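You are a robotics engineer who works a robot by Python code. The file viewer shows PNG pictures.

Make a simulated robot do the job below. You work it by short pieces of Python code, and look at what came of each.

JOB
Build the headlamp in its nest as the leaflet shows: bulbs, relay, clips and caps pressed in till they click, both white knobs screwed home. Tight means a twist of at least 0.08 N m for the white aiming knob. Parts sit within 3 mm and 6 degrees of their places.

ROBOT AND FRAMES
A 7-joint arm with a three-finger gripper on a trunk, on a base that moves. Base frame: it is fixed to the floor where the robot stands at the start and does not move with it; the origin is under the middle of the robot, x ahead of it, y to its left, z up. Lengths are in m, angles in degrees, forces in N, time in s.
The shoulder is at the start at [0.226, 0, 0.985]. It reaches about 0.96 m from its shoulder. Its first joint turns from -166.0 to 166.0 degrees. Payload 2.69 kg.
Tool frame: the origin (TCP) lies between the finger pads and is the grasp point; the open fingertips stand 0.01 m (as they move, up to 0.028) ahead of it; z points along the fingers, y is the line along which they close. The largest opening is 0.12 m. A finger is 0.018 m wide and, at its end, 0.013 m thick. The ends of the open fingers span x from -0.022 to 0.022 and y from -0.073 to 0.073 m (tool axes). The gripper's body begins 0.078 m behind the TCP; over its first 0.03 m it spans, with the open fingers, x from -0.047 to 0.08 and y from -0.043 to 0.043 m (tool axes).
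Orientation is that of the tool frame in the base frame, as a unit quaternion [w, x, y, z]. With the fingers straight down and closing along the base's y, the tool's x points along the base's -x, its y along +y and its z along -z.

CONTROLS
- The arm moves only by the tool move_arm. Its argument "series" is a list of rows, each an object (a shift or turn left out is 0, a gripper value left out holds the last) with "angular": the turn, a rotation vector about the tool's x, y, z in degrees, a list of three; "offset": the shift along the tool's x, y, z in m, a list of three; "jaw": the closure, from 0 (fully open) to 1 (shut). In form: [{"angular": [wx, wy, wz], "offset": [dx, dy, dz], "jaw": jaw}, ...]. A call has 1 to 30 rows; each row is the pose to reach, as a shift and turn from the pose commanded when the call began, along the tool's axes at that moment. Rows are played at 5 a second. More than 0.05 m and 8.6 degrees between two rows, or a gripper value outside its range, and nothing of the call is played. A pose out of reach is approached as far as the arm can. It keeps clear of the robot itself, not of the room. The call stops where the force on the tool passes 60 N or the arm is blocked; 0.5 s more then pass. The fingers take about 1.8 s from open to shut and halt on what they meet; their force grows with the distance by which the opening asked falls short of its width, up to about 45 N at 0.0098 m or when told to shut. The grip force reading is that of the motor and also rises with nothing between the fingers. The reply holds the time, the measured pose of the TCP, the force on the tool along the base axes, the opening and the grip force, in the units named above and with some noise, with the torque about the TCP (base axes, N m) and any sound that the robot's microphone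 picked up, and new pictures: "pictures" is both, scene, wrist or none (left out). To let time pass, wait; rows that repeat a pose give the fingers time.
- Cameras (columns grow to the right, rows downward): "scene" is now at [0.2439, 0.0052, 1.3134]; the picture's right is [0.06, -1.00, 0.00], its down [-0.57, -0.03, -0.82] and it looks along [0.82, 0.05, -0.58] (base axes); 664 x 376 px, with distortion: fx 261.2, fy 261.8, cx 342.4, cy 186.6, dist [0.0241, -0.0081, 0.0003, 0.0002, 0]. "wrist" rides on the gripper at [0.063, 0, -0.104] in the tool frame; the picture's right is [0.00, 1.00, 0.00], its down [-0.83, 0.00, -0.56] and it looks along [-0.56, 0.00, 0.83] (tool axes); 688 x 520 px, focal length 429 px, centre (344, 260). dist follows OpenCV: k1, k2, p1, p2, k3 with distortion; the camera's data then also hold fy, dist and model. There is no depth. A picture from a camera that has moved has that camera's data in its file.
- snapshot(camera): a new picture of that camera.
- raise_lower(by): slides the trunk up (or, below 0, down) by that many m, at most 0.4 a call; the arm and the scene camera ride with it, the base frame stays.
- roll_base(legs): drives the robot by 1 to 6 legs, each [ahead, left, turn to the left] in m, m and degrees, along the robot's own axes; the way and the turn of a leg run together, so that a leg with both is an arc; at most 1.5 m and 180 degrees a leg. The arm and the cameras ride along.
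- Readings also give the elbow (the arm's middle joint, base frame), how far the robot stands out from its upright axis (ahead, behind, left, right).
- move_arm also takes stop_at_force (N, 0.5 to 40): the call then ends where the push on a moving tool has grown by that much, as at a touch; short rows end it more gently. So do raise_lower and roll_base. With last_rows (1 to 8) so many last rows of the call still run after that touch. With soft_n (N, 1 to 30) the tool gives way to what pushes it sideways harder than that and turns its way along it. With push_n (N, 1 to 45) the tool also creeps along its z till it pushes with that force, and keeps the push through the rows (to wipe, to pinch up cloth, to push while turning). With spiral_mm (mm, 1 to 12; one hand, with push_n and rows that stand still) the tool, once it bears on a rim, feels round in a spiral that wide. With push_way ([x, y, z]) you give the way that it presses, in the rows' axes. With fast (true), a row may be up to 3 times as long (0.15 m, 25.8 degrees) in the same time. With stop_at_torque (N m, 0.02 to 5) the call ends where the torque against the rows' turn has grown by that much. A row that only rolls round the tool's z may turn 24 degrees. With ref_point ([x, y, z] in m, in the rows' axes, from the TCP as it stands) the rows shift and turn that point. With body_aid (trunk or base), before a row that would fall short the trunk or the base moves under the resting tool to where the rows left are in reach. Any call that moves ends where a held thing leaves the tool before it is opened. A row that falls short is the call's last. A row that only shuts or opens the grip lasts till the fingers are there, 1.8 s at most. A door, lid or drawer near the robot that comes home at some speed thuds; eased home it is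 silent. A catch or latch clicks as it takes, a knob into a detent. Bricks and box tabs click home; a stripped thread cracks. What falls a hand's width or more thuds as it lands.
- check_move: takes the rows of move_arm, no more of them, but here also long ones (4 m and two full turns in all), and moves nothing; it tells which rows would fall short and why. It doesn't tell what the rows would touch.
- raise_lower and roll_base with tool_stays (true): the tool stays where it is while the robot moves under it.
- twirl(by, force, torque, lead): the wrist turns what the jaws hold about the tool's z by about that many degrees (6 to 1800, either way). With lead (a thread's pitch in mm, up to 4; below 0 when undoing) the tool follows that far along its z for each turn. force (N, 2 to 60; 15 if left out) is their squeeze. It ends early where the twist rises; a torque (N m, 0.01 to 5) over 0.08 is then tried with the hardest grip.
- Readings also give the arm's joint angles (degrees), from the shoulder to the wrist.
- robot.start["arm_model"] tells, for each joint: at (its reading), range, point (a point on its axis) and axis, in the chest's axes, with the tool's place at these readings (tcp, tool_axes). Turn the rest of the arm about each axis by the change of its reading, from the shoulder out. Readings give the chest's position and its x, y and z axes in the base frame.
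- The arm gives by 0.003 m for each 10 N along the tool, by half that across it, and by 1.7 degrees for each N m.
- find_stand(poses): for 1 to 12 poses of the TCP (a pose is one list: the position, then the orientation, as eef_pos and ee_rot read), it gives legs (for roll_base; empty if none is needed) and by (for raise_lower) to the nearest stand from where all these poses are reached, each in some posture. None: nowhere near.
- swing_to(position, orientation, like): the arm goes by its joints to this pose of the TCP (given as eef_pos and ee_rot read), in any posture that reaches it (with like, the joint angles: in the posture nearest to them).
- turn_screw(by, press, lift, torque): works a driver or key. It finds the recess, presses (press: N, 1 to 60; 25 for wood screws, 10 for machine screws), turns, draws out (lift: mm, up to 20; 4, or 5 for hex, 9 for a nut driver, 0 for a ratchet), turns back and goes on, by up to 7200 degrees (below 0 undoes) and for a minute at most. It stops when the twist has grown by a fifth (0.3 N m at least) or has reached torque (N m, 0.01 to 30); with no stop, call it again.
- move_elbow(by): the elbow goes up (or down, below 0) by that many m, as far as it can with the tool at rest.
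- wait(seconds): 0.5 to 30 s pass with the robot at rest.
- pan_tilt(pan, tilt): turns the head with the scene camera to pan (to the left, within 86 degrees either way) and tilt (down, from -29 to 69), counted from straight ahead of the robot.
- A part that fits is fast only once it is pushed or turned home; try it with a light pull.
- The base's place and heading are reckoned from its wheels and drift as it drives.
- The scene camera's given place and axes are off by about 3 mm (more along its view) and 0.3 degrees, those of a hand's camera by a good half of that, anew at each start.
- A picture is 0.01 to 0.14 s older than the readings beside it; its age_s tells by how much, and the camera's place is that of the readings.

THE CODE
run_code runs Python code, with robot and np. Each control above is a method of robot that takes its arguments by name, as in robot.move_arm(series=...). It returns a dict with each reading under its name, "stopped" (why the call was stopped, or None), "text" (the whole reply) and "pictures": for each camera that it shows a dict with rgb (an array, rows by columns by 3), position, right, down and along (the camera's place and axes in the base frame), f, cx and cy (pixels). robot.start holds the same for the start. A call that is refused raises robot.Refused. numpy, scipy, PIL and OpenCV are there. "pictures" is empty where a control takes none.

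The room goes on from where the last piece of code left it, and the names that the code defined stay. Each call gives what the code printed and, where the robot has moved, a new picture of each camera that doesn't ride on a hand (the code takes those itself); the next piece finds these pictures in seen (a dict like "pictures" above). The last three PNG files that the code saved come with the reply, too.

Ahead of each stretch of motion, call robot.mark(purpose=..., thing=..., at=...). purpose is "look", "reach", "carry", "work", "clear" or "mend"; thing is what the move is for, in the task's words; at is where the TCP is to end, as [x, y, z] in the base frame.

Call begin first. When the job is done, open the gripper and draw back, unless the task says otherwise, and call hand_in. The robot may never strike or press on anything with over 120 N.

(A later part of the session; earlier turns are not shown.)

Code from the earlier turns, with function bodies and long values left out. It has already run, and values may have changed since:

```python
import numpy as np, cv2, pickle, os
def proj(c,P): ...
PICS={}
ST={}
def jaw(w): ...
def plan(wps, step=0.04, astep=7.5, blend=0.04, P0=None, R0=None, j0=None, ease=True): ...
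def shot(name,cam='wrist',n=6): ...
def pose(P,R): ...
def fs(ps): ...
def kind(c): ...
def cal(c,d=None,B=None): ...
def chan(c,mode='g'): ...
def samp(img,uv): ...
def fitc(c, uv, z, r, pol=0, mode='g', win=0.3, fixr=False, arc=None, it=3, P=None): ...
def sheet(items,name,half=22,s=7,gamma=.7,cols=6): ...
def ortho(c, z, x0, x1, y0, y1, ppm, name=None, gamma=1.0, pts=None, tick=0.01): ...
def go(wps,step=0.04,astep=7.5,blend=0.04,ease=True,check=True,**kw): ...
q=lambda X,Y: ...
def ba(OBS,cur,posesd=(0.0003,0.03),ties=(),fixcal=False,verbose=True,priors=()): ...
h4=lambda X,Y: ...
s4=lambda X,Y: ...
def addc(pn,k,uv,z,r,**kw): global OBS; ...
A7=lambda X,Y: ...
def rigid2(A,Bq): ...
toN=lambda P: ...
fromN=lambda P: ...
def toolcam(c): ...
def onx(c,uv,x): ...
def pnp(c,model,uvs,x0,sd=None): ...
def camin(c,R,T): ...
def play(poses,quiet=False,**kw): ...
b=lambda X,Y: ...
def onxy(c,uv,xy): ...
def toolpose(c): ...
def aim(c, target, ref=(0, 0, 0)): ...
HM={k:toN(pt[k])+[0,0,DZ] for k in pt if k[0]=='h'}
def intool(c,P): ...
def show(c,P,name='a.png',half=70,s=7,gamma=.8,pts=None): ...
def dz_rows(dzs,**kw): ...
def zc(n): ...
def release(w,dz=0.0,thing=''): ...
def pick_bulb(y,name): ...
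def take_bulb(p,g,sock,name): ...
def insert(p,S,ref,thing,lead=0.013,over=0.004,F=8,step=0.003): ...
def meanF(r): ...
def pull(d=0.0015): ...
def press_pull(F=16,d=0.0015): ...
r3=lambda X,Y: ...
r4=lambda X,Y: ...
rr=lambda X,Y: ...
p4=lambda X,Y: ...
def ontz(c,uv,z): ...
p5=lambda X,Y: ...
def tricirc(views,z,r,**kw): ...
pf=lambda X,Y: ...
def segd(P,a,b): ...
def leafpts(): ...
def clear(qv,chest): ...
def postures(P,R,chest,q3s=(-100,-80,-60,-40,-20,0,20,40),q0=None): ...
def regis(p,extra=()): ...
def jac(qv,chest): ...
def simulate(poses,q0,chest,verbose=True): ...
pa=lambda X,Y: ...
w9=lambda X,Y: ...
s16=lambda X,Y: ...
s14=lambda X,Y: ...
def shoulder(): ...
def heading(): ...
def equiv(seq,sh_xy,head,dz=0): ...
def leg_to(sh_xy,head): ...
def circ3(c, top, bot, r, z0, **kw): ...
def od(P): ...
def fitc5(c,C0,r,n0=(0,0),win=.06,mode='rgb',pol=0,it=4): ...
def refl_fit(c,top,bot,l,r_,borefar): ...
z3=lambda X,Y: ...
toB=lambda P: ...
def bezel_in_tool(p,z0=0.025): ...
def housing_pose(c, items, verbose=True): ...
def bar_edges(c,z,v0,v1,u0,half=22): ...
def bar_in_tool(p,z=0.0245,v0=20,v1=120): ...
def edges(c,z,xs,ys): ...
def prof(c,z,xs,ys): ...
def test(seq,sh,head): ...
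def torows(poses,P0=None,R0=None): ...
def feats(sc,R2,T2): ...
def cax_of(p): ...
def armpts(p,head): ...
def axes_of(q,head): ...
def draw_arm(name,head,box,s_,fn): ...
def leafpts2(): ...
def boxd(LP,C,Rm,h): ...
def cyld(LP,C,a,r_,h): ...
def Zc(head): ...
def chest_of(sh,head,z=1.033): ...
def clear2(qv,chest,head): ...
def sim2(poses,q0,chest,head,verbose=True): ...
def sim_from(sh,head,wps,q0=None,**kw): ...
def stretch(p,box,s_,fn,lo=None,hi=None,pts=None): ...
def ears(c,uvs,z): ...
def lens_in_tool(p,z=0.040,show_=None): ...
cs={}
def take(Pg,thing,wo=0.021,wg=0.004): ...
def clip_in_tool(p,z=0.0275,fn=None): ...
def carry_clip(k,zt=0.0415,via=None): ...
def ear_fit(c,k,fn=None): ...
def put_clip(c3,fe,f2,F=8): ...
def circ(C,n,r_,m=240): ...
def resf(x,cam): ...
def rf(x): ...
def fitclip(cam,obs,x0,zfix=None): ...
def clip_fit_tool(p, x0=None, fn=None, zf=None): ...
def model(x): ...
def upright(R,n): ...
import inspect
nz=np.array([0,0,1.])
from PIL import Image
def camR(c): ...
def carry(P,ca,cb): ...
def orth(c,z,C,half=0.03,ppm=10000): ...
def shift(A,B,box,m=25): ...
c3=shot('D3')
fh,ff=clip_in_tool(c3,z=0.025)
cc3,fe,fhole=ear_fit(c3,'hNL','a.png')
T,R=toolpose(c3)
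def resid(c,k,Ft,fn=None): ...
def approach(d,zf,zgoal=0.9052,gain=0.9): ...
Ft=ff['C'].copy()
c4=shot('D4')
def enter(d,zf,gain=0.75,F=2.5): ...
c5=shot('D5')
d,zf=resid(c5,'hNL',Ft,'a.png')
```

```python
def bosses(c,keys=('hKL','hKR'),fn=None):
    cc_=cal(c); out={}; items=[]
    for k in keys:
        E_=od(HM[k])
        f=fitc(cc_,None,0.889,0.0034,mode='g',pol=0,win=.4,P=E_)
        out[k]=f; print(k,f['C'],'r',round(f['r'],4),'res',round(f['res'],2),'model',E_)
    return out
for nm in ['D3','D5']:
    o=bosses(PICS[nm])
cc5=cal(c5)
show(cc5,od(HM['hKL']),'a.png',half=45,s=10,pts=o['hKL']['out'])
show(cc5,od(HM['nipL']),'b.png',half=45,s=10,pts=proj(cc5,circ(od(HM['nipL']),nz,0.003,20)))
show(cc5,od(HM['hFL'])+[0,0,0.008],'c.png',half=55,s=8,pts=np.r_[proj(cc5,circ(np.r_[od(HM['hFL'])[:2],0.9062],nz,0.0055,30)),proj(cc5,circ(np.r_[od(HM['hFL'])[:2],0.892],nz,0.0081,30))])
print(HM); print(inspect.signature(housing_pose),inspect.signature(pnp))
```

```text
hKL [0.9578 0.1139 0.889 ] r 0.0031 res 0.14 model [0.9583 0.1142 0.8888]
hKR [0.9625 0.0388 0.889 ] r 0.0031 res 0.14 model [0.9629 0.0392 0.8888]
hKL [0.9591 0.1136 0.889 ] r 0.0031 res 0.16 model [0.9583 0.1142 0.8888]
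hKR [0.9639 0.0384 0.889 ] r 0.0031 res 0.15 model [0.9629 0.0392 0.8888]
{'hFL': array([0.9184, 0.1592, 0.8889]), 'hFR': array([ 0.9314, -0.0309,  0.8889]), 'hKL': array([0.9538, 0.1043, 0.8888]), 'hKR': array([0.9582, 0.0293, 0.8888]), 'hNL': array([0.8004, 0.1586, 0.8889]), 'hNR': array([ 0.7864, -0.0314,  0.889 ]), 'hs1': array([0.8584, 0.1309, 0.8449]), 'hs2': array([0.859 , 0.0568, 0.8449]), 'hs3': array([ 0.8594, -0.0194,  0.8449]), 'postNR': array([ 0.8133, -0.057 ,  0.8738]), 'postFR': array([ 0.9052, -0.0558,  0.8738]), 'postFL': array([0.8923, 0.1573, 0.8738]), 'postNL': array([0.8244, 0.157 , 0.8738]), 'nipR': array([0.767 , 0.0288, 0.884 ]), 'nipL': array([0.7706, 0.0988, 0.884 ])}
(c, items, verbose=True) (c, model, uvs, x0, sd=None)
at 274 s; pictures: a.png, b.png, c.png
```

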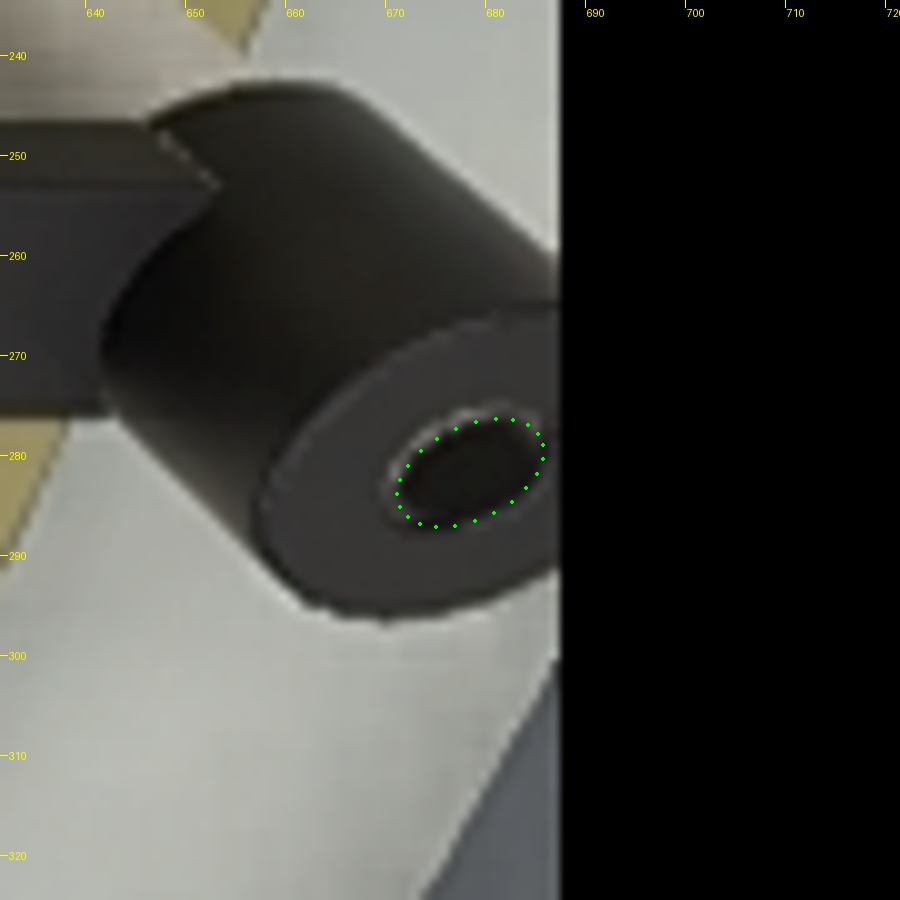

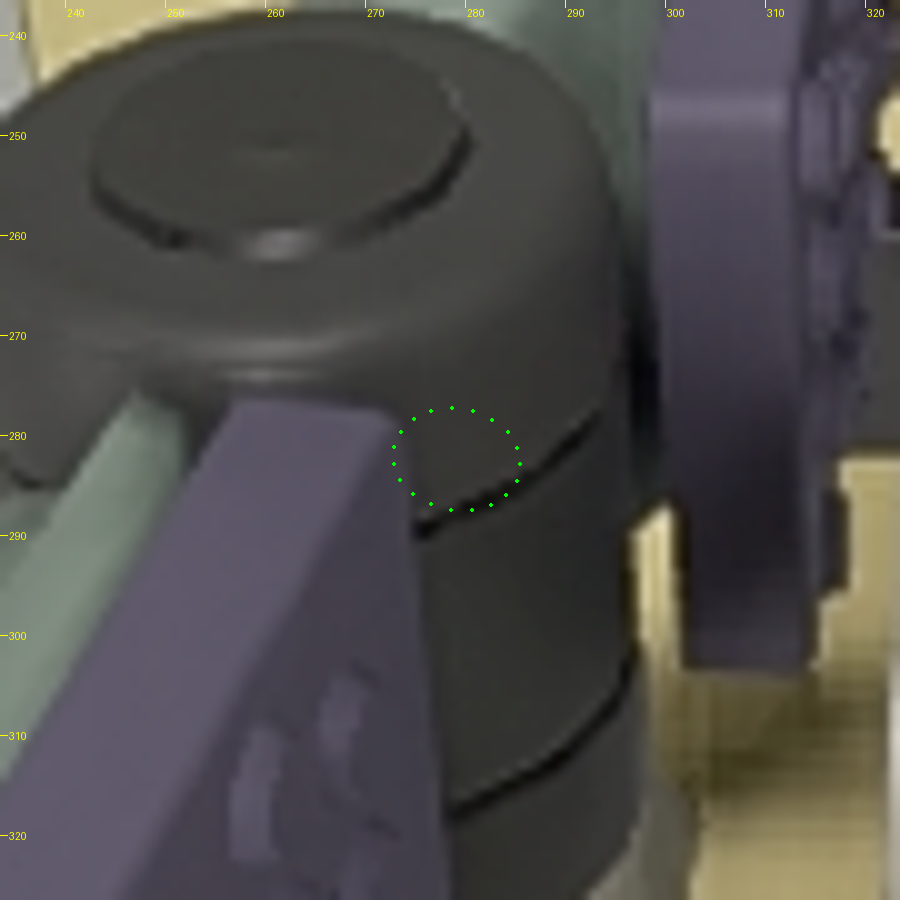

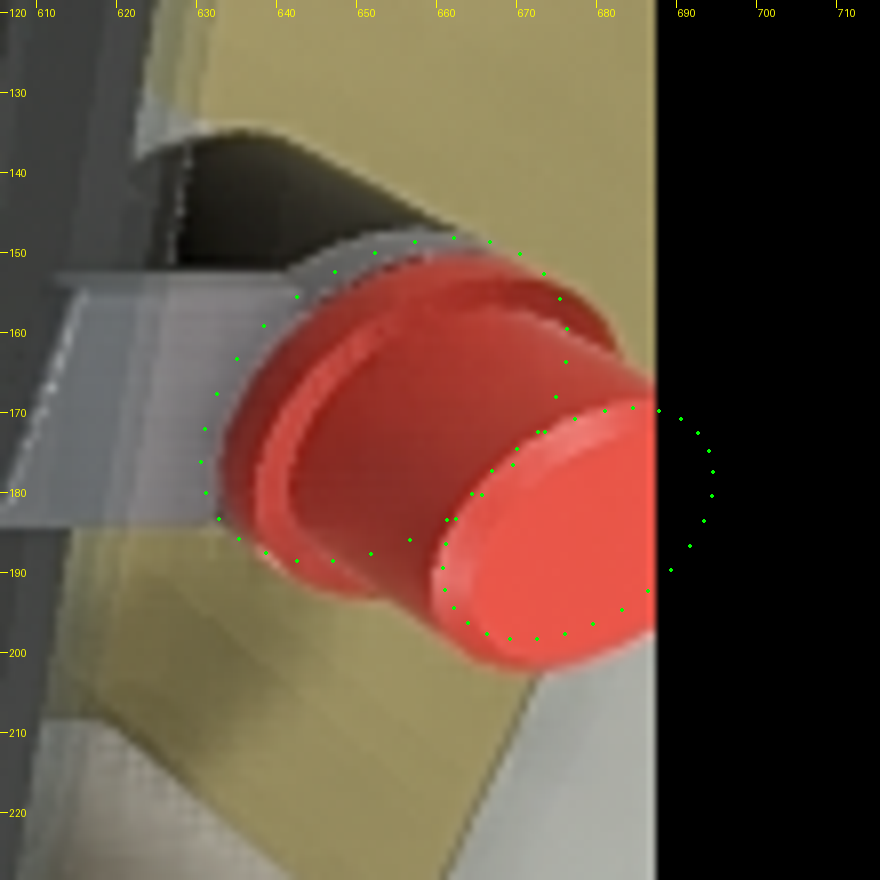

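```python
P0=ST['cP'].copy()
r=play([(P0+[0,0.0002,z],ST['cR'],None) for z in [-0.001,-0.002,-0.0035,-0.005,-0.007,-0.009,-0.011,-0.013]],stop_at_force=3); print((ST['cP']-P0).round(4))
c6_=shot('D6'); d,zf=resid(c6_,'hNL',Ft,'a.png'); clip_in_tool(c6_,z=0.025);
```

```text
t 275.7 P [0.8037, 0.1656, 0.9319] ypr [-90.   -0.2   0.1] F [-0.3, 0.9, -2.8] T [0.07, 0.0, 0.03] w 0.0112 g 29.0 q [98.9, 104.4, -68.1, 139.3, -63.9, 92.6, -67.5] STOP: stopped in row 8: the force on the tool changed by as much as was asked; the commanded pose now lies on the row's line, as far along as the tool got
   > joints allow a turn about the tool's z of: [40.0, -110.0]
   > heard: snap
   > stopped in row 8: the force on the tool changed by as much as was asked; the commanded pose now lies on the row's line, as far along as the tool got
[ 0.      0.0002 -0.0101]
ear [0.8035 0.1676 0.889 ] res 0.1 flange [0.8035 0.1681 0.8929] offset mm [ 0.03 -0.49] tip above -10.1
head [0.0007 0.0004 0.025 ] flange [0.0005 0.0005 0.039 ] v 163.2 218.6
at 276 s; pictures: scene, a.png
```

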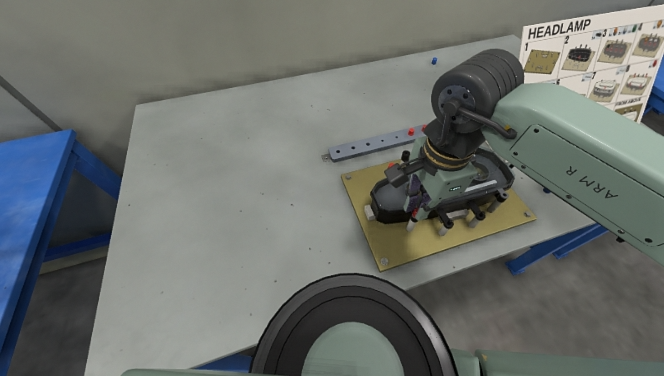

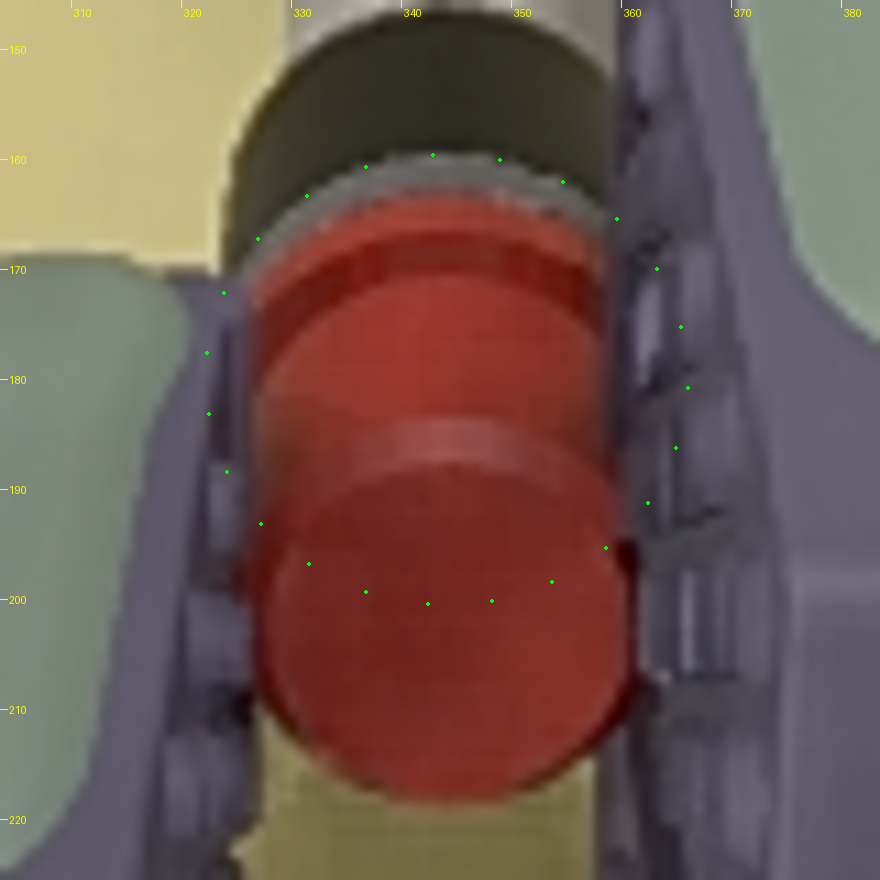

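```python
r1,fp=press_pull(F=11,d=0.0013); print(fp)
```

```text
t 276.5 P [0.8036, 0.1656, 0.9318] ypr [-90.   -0.1   0.2] F [-0.8, 1.7, 10.9] T [0.03, 0.03, 0.03] w 0.0112 g 29.2 q [98.9, 104.3, -68.2, 139.4, -64.1, 92.5, -67.4]  
   > mean force: [-0.62, 0.86, 11.38]
   > joints allow a turn about the tool's z of: [40.0, -110.0]
t 277.6 P [0.8037, 0.1656, 0.9318] ypr [-90.   -0.2   0.1] F [0.1, -0.8, -3.1] T [0.01, 0.02, 0.06] w 0.0112 g 29.1 q [98.9, 104.3, -68.1, 139.4, -64.0, 92.6, -67.4]  
   > mean force: [0.26, 0.25, -3.11]
   > joints allow a turn about the tool's z of: [40.0, -110.0]
-3.11
at 278 s; pictures: scene
```

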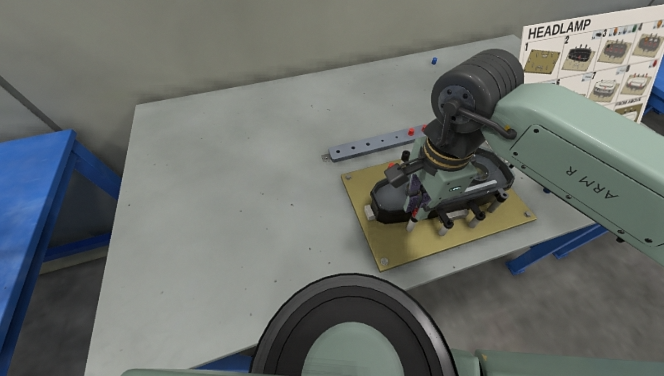

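```python
def goto_clip(i,name):
    release(0.022,thing='red clip')
    P=ST['cP'].copy(); Cc=cs[i][:2]; Ph=np.r_[Cc+[0.0,-0.002],0.895]
    robot.mark(purpose='reach',thing='red clip',at=[float(Cc[0]),float(Cc[1]),0.871])
    d=(Ph-P)[:2]; d/=np.linalg.norm(d)
    wps=[(P+[0,0,0.022],None,jaw(0.024)),(np.r_[P[:2]+d*0.03,0.968],None,None),(np.r_[Ph[:2]-d*0.045,0.962],None,None),(Ph+[0,0,0.025],None,None),(Ph,None,None)]
    r=go(wps,step=0.035,blend=0.02)
    c=shot(name); cc=cal(c)
    f=fitc(cc,None,0.8455,0.0060,mode='red',pol=-1,win=.4,P=cs[i]); print(f['C'],f.get('r'),f['res'],toolpose(c)[0])
    show(cc,cs[i],'a.png',half=60,s=6,pts=f['out']); Image.fromarray(c['rgb']).save('b.png')
    return c,f
c,f=goto_clip(3,'D7')
```

```text
t 278.6 P [0.8032, 0.1663, 0.9343] ypr [-90.   -0.2   0.1] F [-0.9, 0.2, -0.9] T [-0.01, 0.02, 0.03] w 0.0215 g 0.0 q [98.9, 104.4, -67.9, 139.3, -63.9, 92.7, -67.5]  
   > mean force: [-0.02, 0.04, -1.01]
   > joints allow a turn about the tool's z of: [40.0, -110.0]
t 281.5 P [1.0635, 0.0391, 0.8971] ypr [-90.   -0.1   0.1] F [-0.1, 0.0, -1.2] T [0.0, -0.01, -0.02] w 0.0237 g 0.1 q [58.7, 103.1, -89.4, 85.9, -76.9, 91.4, -83.9]  
   > joints allow a turn about the tool's z of: [260.0, -90.0]
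[1.0656 0.0392 0.8455] 0.006453335281356482 0.06515557196775909 [1.0641 0.0398 0.8966]
at 281 s; pictures: scene, a.png, b.png
```

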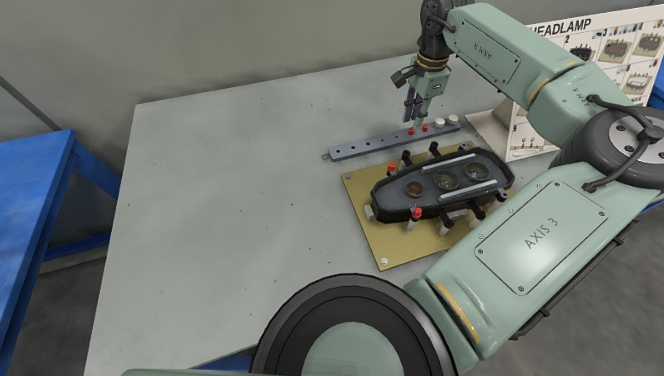

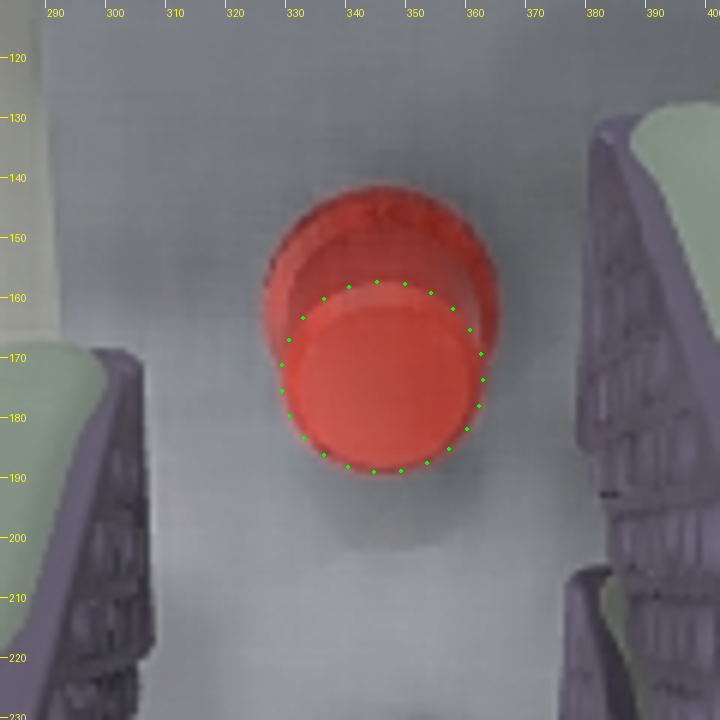

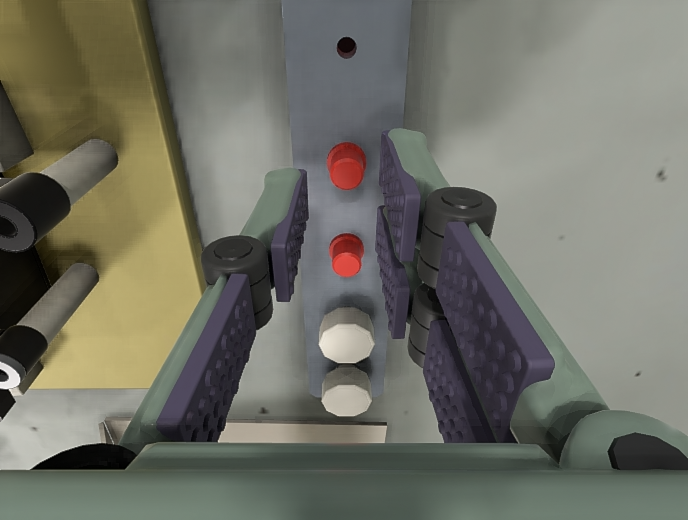

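```python
Pg=aim(c,np.r_[f['C'][:2],0.8457],(0.001,0.0005,0.0247)); print(Pg,ST['cP'])
r=take(Pg,'red clip',wo=0.021,wg=0.004)
c=shot('D8'); T,R=toolpose(c); zh=T[2]-0.8457; print(T,zh)
fh,ff=clip_in_tool(c,z=zh,fn='a.png')
```

```text
[1.0653 0.0364 0.8688] [1.0644 0.038  0.895 ]
t 282.8 P [1.0644, 0.0365, 0.8709] ypr [-90.   -0.1   0.1] F [-0.3, -0.1, -0.6] T [0.03, -0.01, 0.0] w 0.0209 g 0.0 q [58.5, 101.2, -91.2, 86.5, -78.7, 89.4, -83.5]  
   > joints allow a turn about the tool's z of: [260.0, -90.0]
t 283.9 P [1.0644, 0.0364, 0.8707] ypr [-90.   -0.1   0.1] F [-0.4, -1.2, -1.0] T [0.02, -0.01, 0.03] w 0.0113 g 25.7 q [58.5, 101.2, -91.2, 86.4, -78.7, 89.4, -83.6]  
   > mean force: [0.28, 0.0, -0.13]
   > joints allow a turn about the tool's z of: [260.0, -90.0]
[1.0634 0.0375 0.8688] 0.02306429539985122
head [0.001  0.0004 0.0231] flange [0.001  0.0006 0.0371] v 164.2 220.4
at 284 s; pictures: scene, a.png
```

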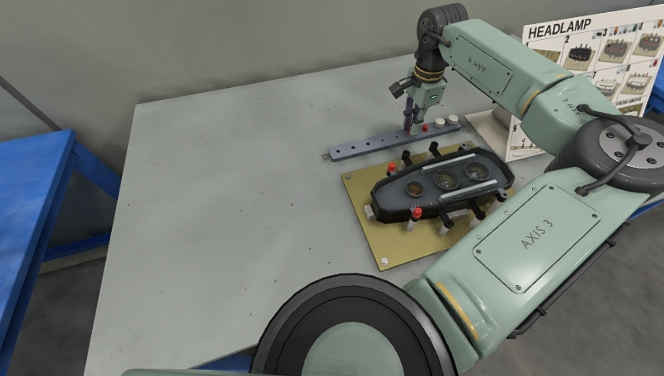

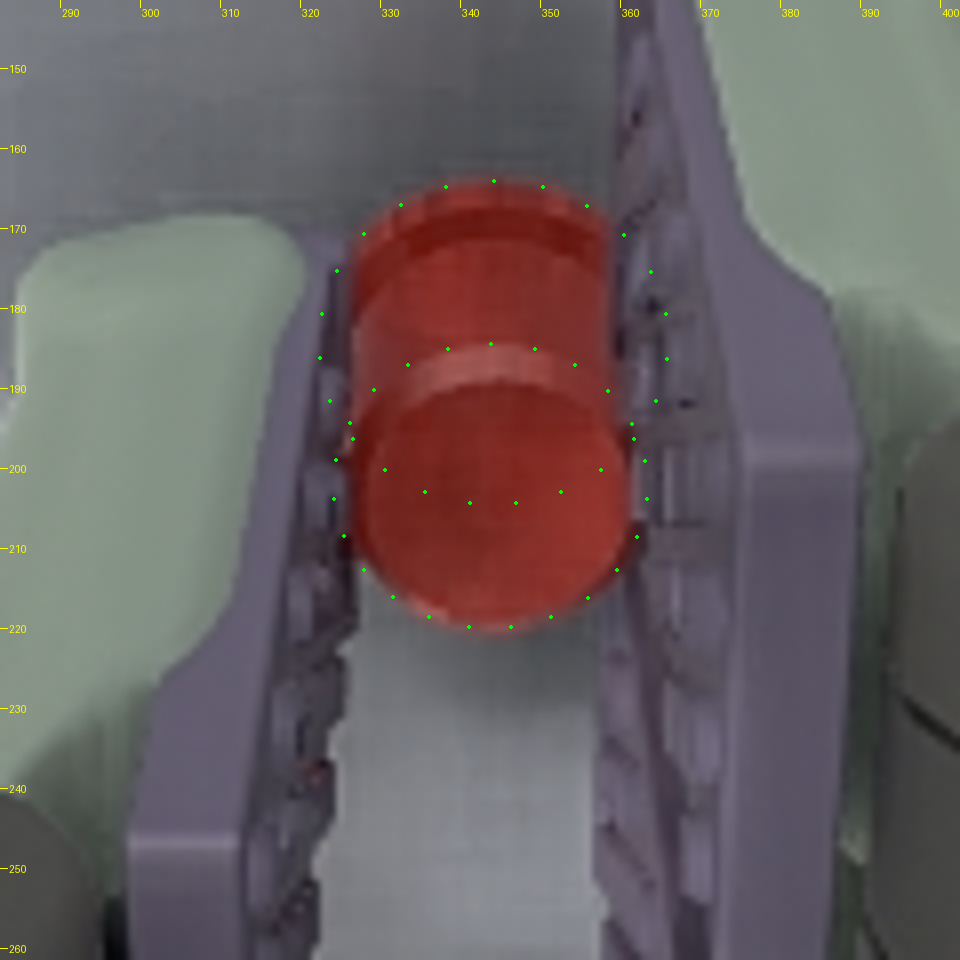

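```python
r=carry_clip('hNR',zt=0.038)
c3=shot('D9'); fh,ff=clip_in_tool(c3,z=0.024); Ft=ff['C'].copy()
d,zf=resid(c3,'hNR',Ft,'a.png'); Image.fromarray(c3['rgb']).save('c.png')
```

```text
t 286.8 P [0.7908, -0.021, 0.9509] ypr [-90.   -0.1   0.1] F [-1.0, -0.1, -0.1] T [-0.01, -0.01, -0.01] w 0.0113 g 26.3 q [101.9, 103.6, -75.4, 111.8, -71.7, 97.9, -98.3]  
   > joints allow a turn about the tool's z of: [70.0, -70.0]
head [0.0007 0.0006 0.024 ] flange [0.0007 0.0005 0.038 ] v 163.9 219.6
ear [ 0.791  -0.0238  0.889 ] res 0.1 flange [ 0.7904 -0.0213  0.9123] offset mm [ 0.65 -2.53] tip above 9.3
at 287 s; pictures: scene, a.png, c.png
```

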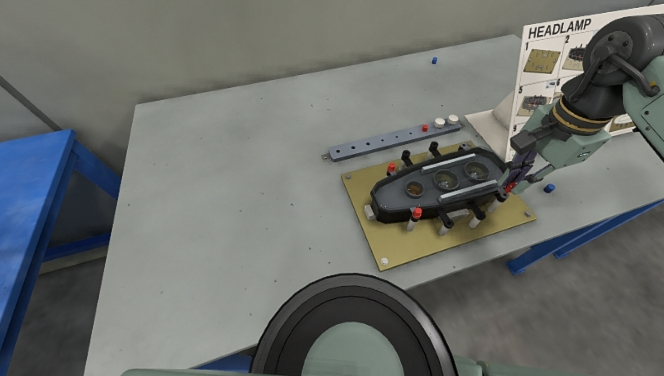

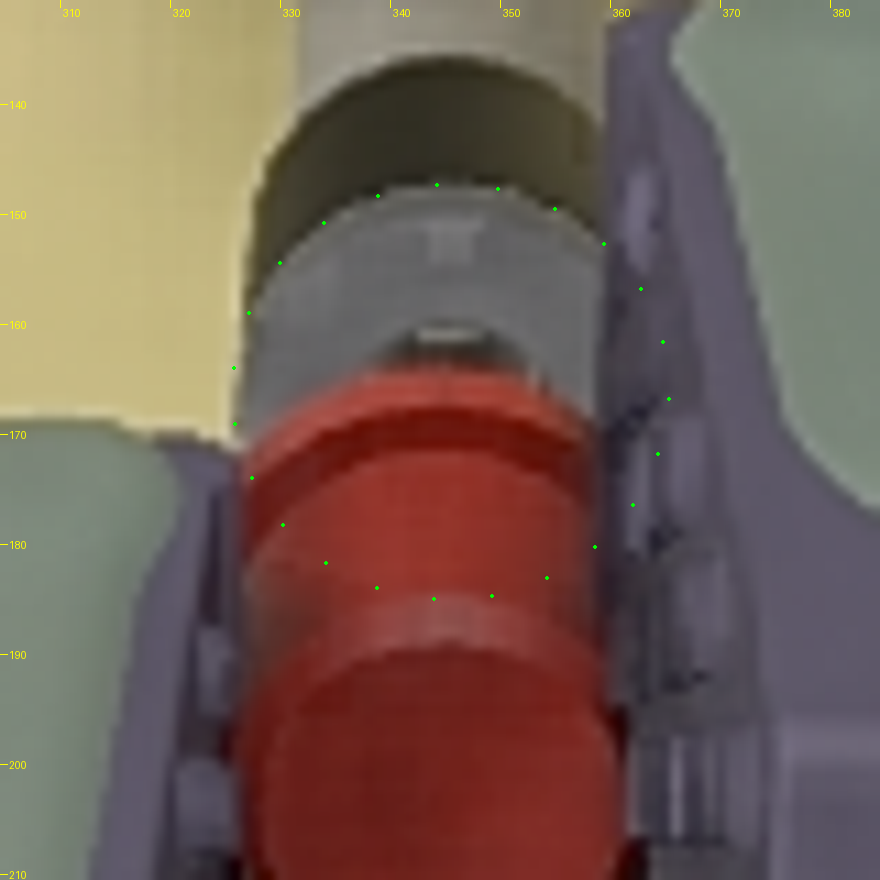

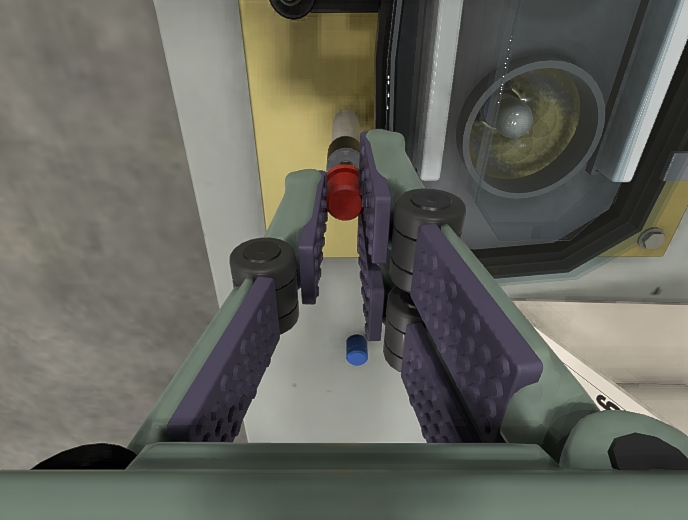

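```python
robot.mark(purpose='work',thing='red clip',at=[0.7905,-0.0245,0.930])
r=approach(d,zf,zgoal=0.9058,gain=0.9)
c4=shot('D10'); d,zf=resid(c4,'hNR',Ft,'a.png')
```

```text
t 287.7 P [0.7924, -0.0239, 0.9432] ypr [-90.   -0.1   0.1] F [0.5, 0.2, 0.1] T [-0.03, 0.01, 0.0] w 0.0113 g 26.6 q [101.7, 103.1, -76.2, 111.9, -72.5, 97.4, -98.4]  
   > joints allow a turn about the tool's z of: [70.0, -70.0]
ear [ 0.7918 -0.0221  0.889 ] res 0.11 flange [ 0.792  -0.0219  0.9047] offset mm [-0.25 -0.29] tip above 1.7
at 288 s; pictures: scene, a.png
```

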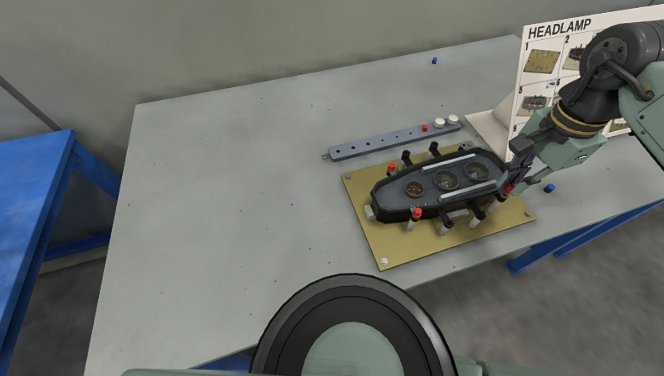

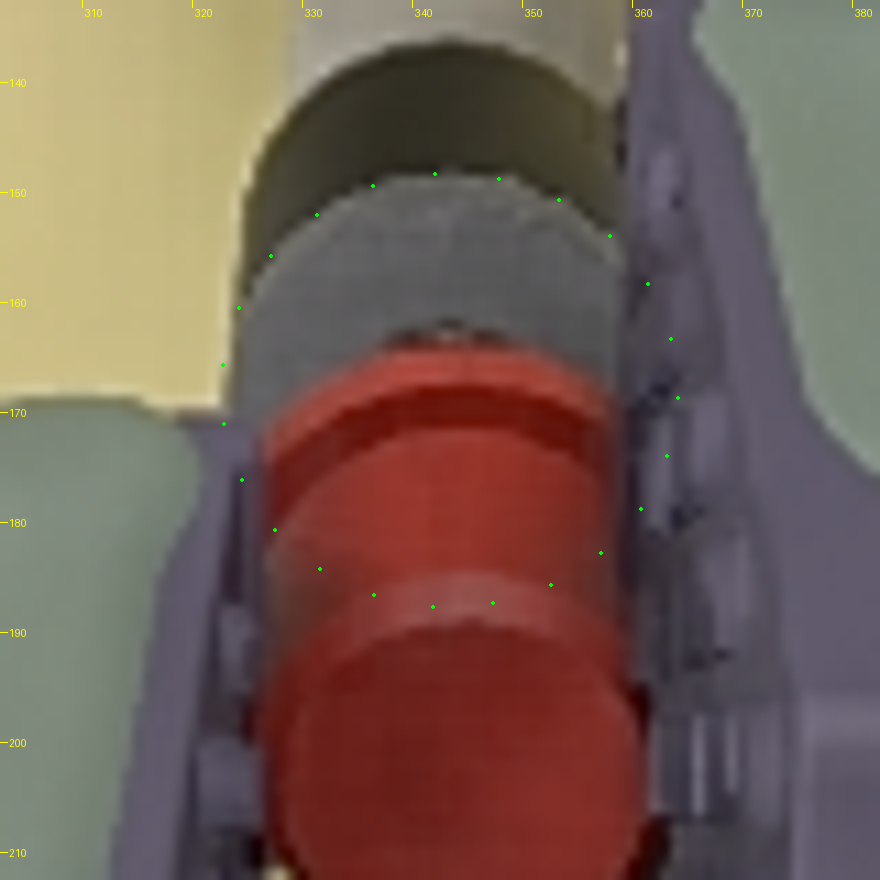

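```python
P0=ST['cP'].copy()
r=play([(P0+[-0.0001,-0.0001,z],ST['cR'],None) for z in [-0.001,-0.002,-0.0035,-0.005,-0.007,-0.009,-0.011,-0.013,-0.0145]],stop_at_force=3.2); print((ST['cP']-P0).round(4))
c6_=shot('D11'); d,zf=resid(c6_,'hNR',Ft,'a.png'); clip_in_tool(c6_,z=0.024);
```

```text
t 290.3 P [0.7917, -0.0228, 0.9314] ypr [-90.   -0.    0.2] F [0.3, -1.1, -0.5] T [0.01, -0.09, -0.01] w 0.0113 g 26.4 q [102.0, 102.1, -77.4, 112.8, -73.8, 96.4, -98.1] STOP: stopped in row 9: the force on the tool changed by as much as was asked; the commanded pose now lies on the row's line, as far along as the tool got
   > joints allow a turn about the tool's z of: [80.0, -70.0]
   > heard: snap
   > stopped in row 9: the force on the tool changed by as much as was asked; the commanded pose now lies on the row's line, as far along as the tool got
[-0.0001 -0.0001 -0.0111]
ear [ 0.7916 -0.0235  0.889 ] res 0.1 flange [ 0.7916 -0.0228  0.8935] offset mm [ 0.03 -0.74] tip above -9.5
head [0.0007 0.0006 0.024 ] flange [0.0006 0.0005 0.038 ] v 164.0 219.5
at 290 s; pictures: scene, a.png
```

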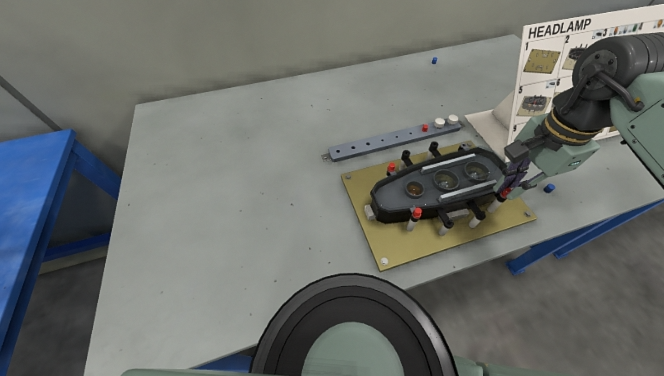

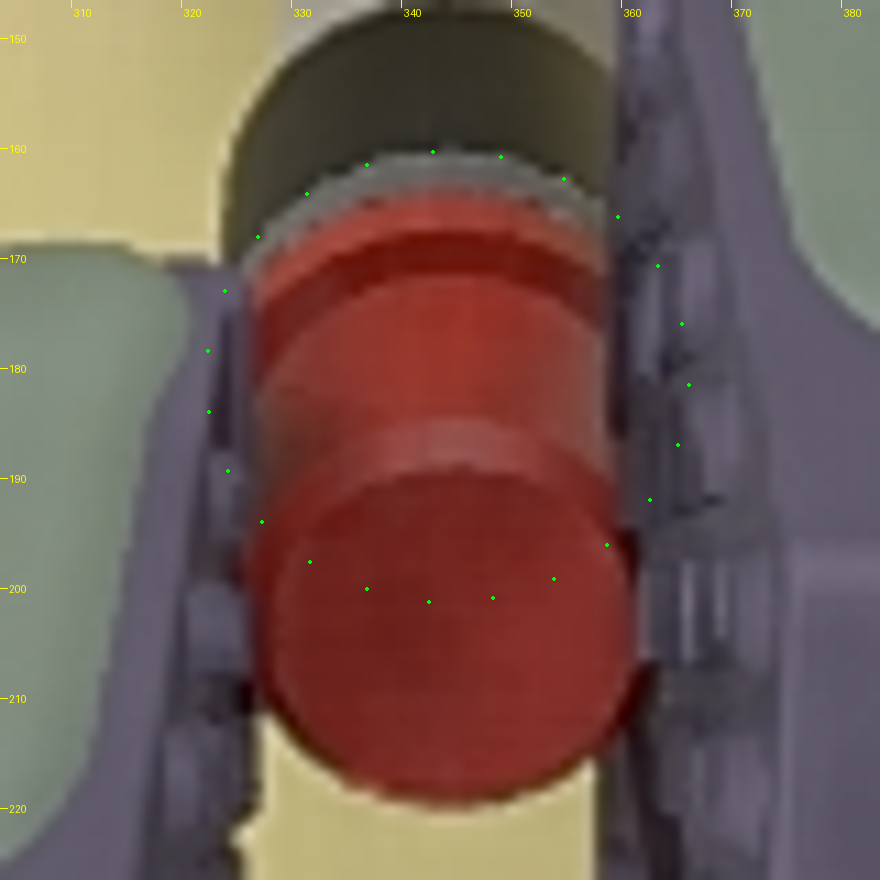

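```python
r1,fp=press_pull(F=11,d=0.0013); print(fp)
Ph=np.r_[cs[4][:2]+[0,-0.002],0.895]
s_=sim2(plan([(np.array([0.82,-0.02,0.968]),None,None),(np.array([1.02,-0.005,0.962]),None,None),(Ph,None,None),(Ph-[0,0,0.025],None,None)]),ST['q'],ST['chest'],heading())
if fp<-1.5 and min(x[1] for x in s_)>0.04: c,f=goto_clip(4,'D12')
```

```text
t 291.1 P [0.7916, -0.0226, 0.9314] ypr [-90.    0.2   0.2] F [-1.5, -1.9, 9.3] T [-0.04, 0.0, -0.01] w 0.0113 g 25.7 q [102.0, 102.0, -77.4, 113.0, -74.1, 96.3, -98.0]  
   > mean force: [-0.52, -0.99, 8.32]
   > joints allow a turn about the tool's z of: [90.0, -70.0]
t 292.2 P [0.7917, -0.0223, 0.9314] ypr [-90.   -0.1   0.1] F [0.1, -0.9, -3.4] T [0.01, 0.01, -0.02] w 0.0113 g 26.2 q [102.0, 102.1, -77.4, 112.9, -73.8, 96.5, -98.1]  
   > mean force: [-0.14, -0.88, -2.17]
   > joints allow a turn about the tool's z of: [80.0, -70.0]
-2.17
end q [ 58. 100. -91.  80. -80.  91. -90.] elbow [0.705 0.029 1.096] min clearance 0.093 grip at row 4 of 10 end 0.098 min elbow z 1.096
t 293.0 P [0.7904, -0.0228, 0.932] ypr [-90.   -0.1   0.1] F [0.0, 0.9, 0.3] T [-0.01, 0.0, -0.03] w 0.0225 g 0.1 q [101.9, 102.2, -77.3, 112.8, -73.7, 96.5, -98.1]  
   > mean force: [-0.12, -0.25, -0.97]
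   > joints allow a turn about the tool's z of: [80.0, -70.0]
t 295.6 P [1.0656, -0.0031, 0.8955] ypr [-90.   -0.2   0. ] F [0.0, -0.8, 0.5] T [0.01, -0.02, 0.01] w 0.0235 g 0.1 q [57.8, 101.7, -89.4, 78.5, -78.5, 92.8, -90.1]  
   > joints allow a turn about the tool's z of: [270.0, -80.0]
[ 1.0639 -0.0035  0.8455] 0.006386094243905688 0.13167040969093208 [ 1.065  -0.0022  0.8944]
at 296 s; pictures: scene, a.png, b.png
```

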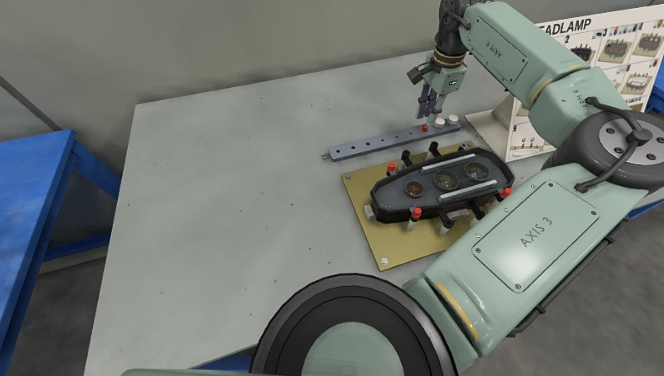

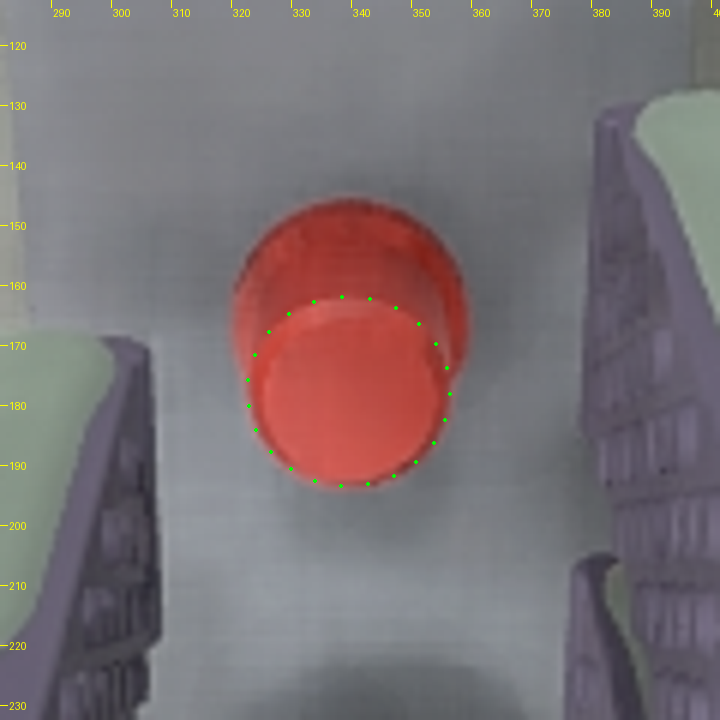

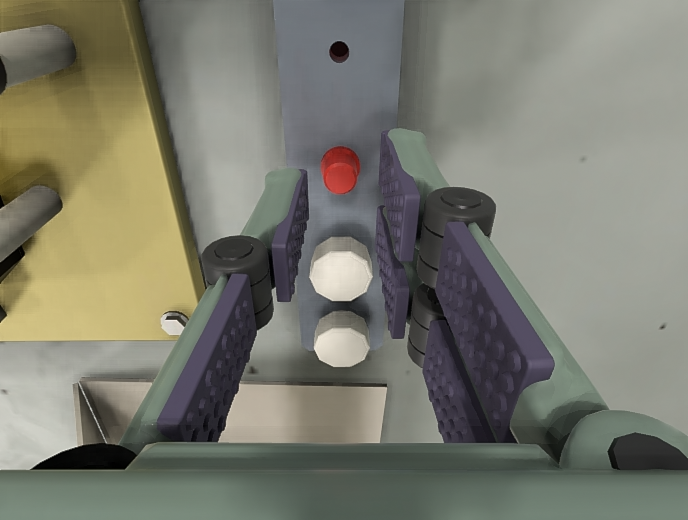

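```python
Pg=aim(c,np.r_[f['C'][:2],0.8457],(0.001,0.0005,0.0247)); print(Pg,ST['cP'])
r=take(Pg,'red clip',wo=0.021,wg=0.004)
c=shot('D13'); T,R=toolpose(c); zh=(T[2]+ST['P'][2]-0.001)/2-0.8457; print(T,zh)
fh,ff=clip_in_tool(c,z=zh,fn='b.png')
if 0.0105<r['gripper_width']<0.013 and abs(fh['C'][0]-ff['C'][0])<0.0005 and 0.022<zh<0.027:
    r=carry_clip('hFR',zt=zh+0.014)
    c3=shot('D14'); fh,ff=clip_in_tool(c3,z=zh); Ft=ff['C'].copy()
    d,zf=resid(c3,'hFR',Ft,'a.png'); Image.fromarray(c3['rgb']).save('c.png')
```

```text
[ 1.0635 -0.0061  0.871 ] [ 1.0651 -0.0037  0.895 ]
t 296.9 P [1.062, -0.0058, 0.8715] ypr [-90.   -0.1   0.1] F [0.9, -0.4, 0.1] T [-0.05, 0.01, 0.04] w 0.0207 g 0.0 q [58.6, 100.0, -90.7, 79.7, -80.0, 90.8, -90.0]  
   > joints allow a turn about the tool's z of: [270.0, -80.0]
t 298.1 P [1.062, -0.0058, 0.8715] ypr [-90.   -0.1   0.1] F [0.5, -0.5, 0.1] T [0.04, 0.01, 0.01] w 0.0117 g 26.3 q [58.6, 100.0, -90.7, 79.7, -80.0, 90.8, -90.0]  
   > mean force: [0.07, 0.32, -0.07]
   > joints allow a turn about the tool's z of: [270.0, -80.0]
[ 1.0642 -0.005   0.8705] 0.024810270251181987
head [0.0017 0.0006 0.0248] flange [0.0018 0.001  0.0388] v 159.9 216.0
t 300.3 P [0.9353, -0.0184, 0.9495] ypr [-90.   -0.1   0.1] F [-0.7, 0.9, -0.5] T [-0.01, -0.03, 0.01] w 0.0117 g 26.9 q [78.7, 105.4, -81.3, 95.9, -73.6, 96.6, -91.8]  
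   > joints allow a turn about the tool's z of: [90.0, -80.0]
head [0.0019 0.0008 0.0248] flange [0.0018 0.001  0.0388] v 159.9 215.3
ear [ 0.9369 -0.0209  0.889 ] res 0.08 flange [ 0.9372 -0.0169  0.9121] offset mm [-0.38 -4.04] tip above 9.1
at 300 s; pictures: scene, b.png, a.png, c.png
```

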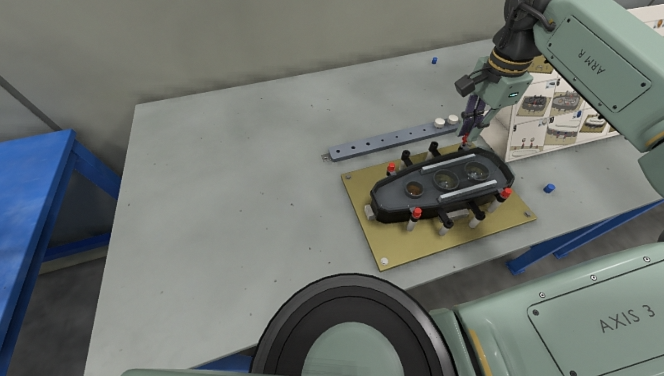

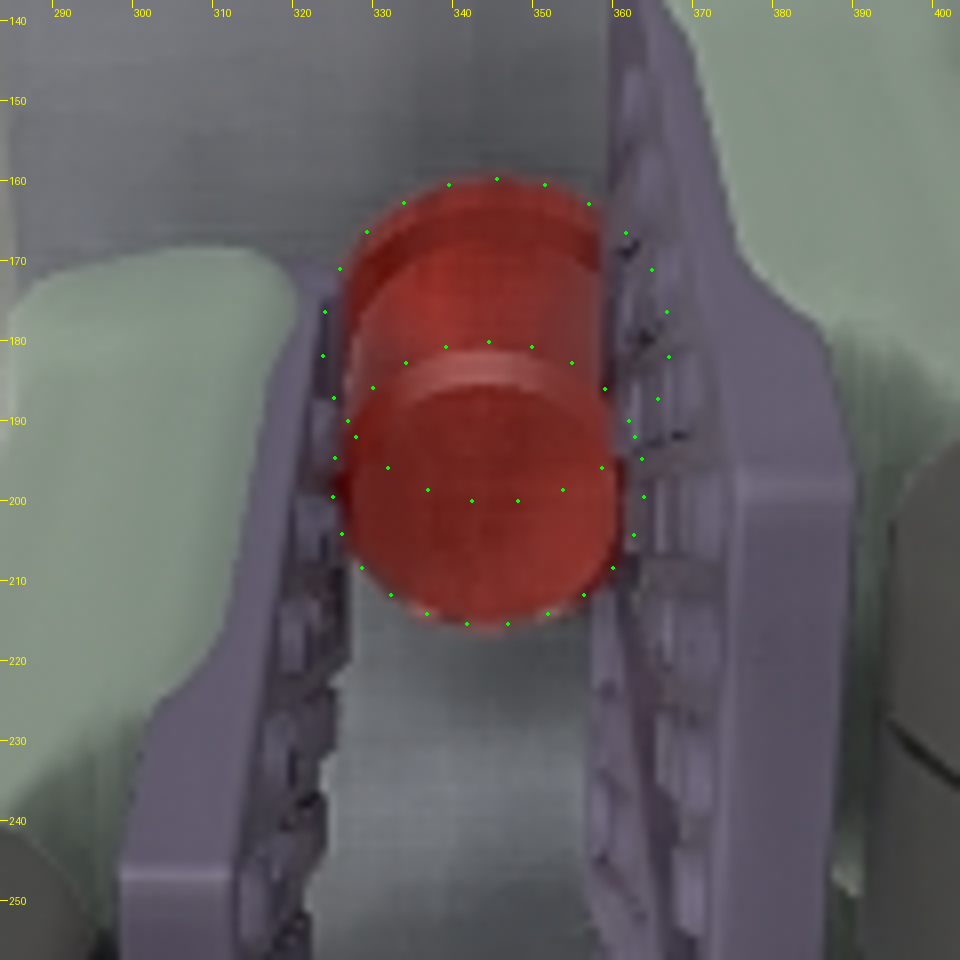

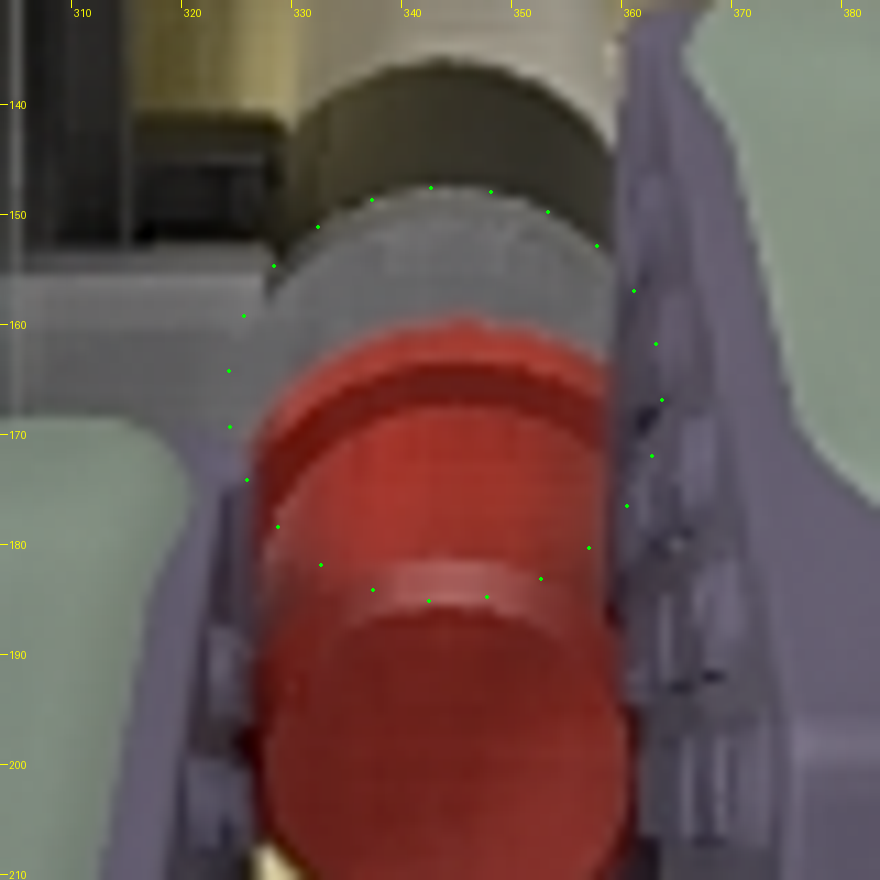

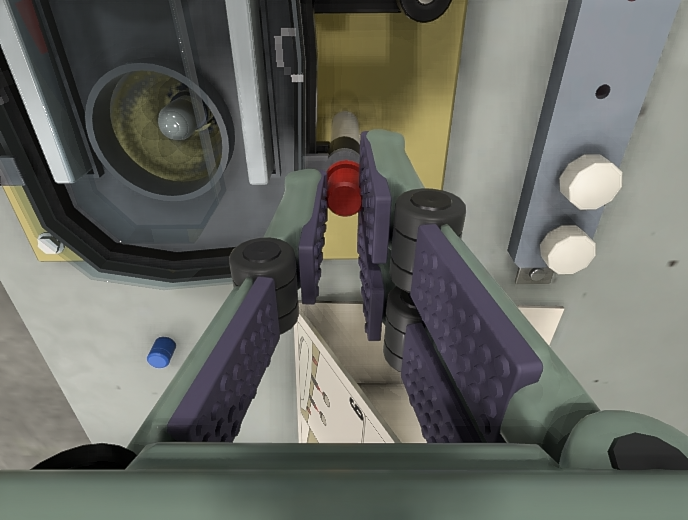

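```python
Ft=Ft+[0,0.0001,0]
robot.mark(purpose='work',thing='red clip',at=[0.935,-0.023,0.931])
r=approach(d,zf,zgoal=0.9062,gain=0.95)
c4=shot('D15'); d,zf=resid(c4,'hFR',Ft,'a.png')
```

```text
t 301.3 P [0.9351, -0.0245, 0.9436] ypr [-90.   -0.1   0.1] F [0.1, 0.7, -0.6] T [-0.04, 0.04, 0.0] w 0.0117 g 26.4 q [78.7, 104.9, -81.8, 95.5, -74.2, 96.2, -92.4]  
   > joints allow a turn about the tool's z of: [100.0, -80.0]
ear [ 0.9355 -0.0203  0.889 ] res 0.1 flange [ 0.9354 -0.0217  0.9046] offset mm [0.05 1.33] tip above 1.6
at 301 s; pictures: scene, a.png
```

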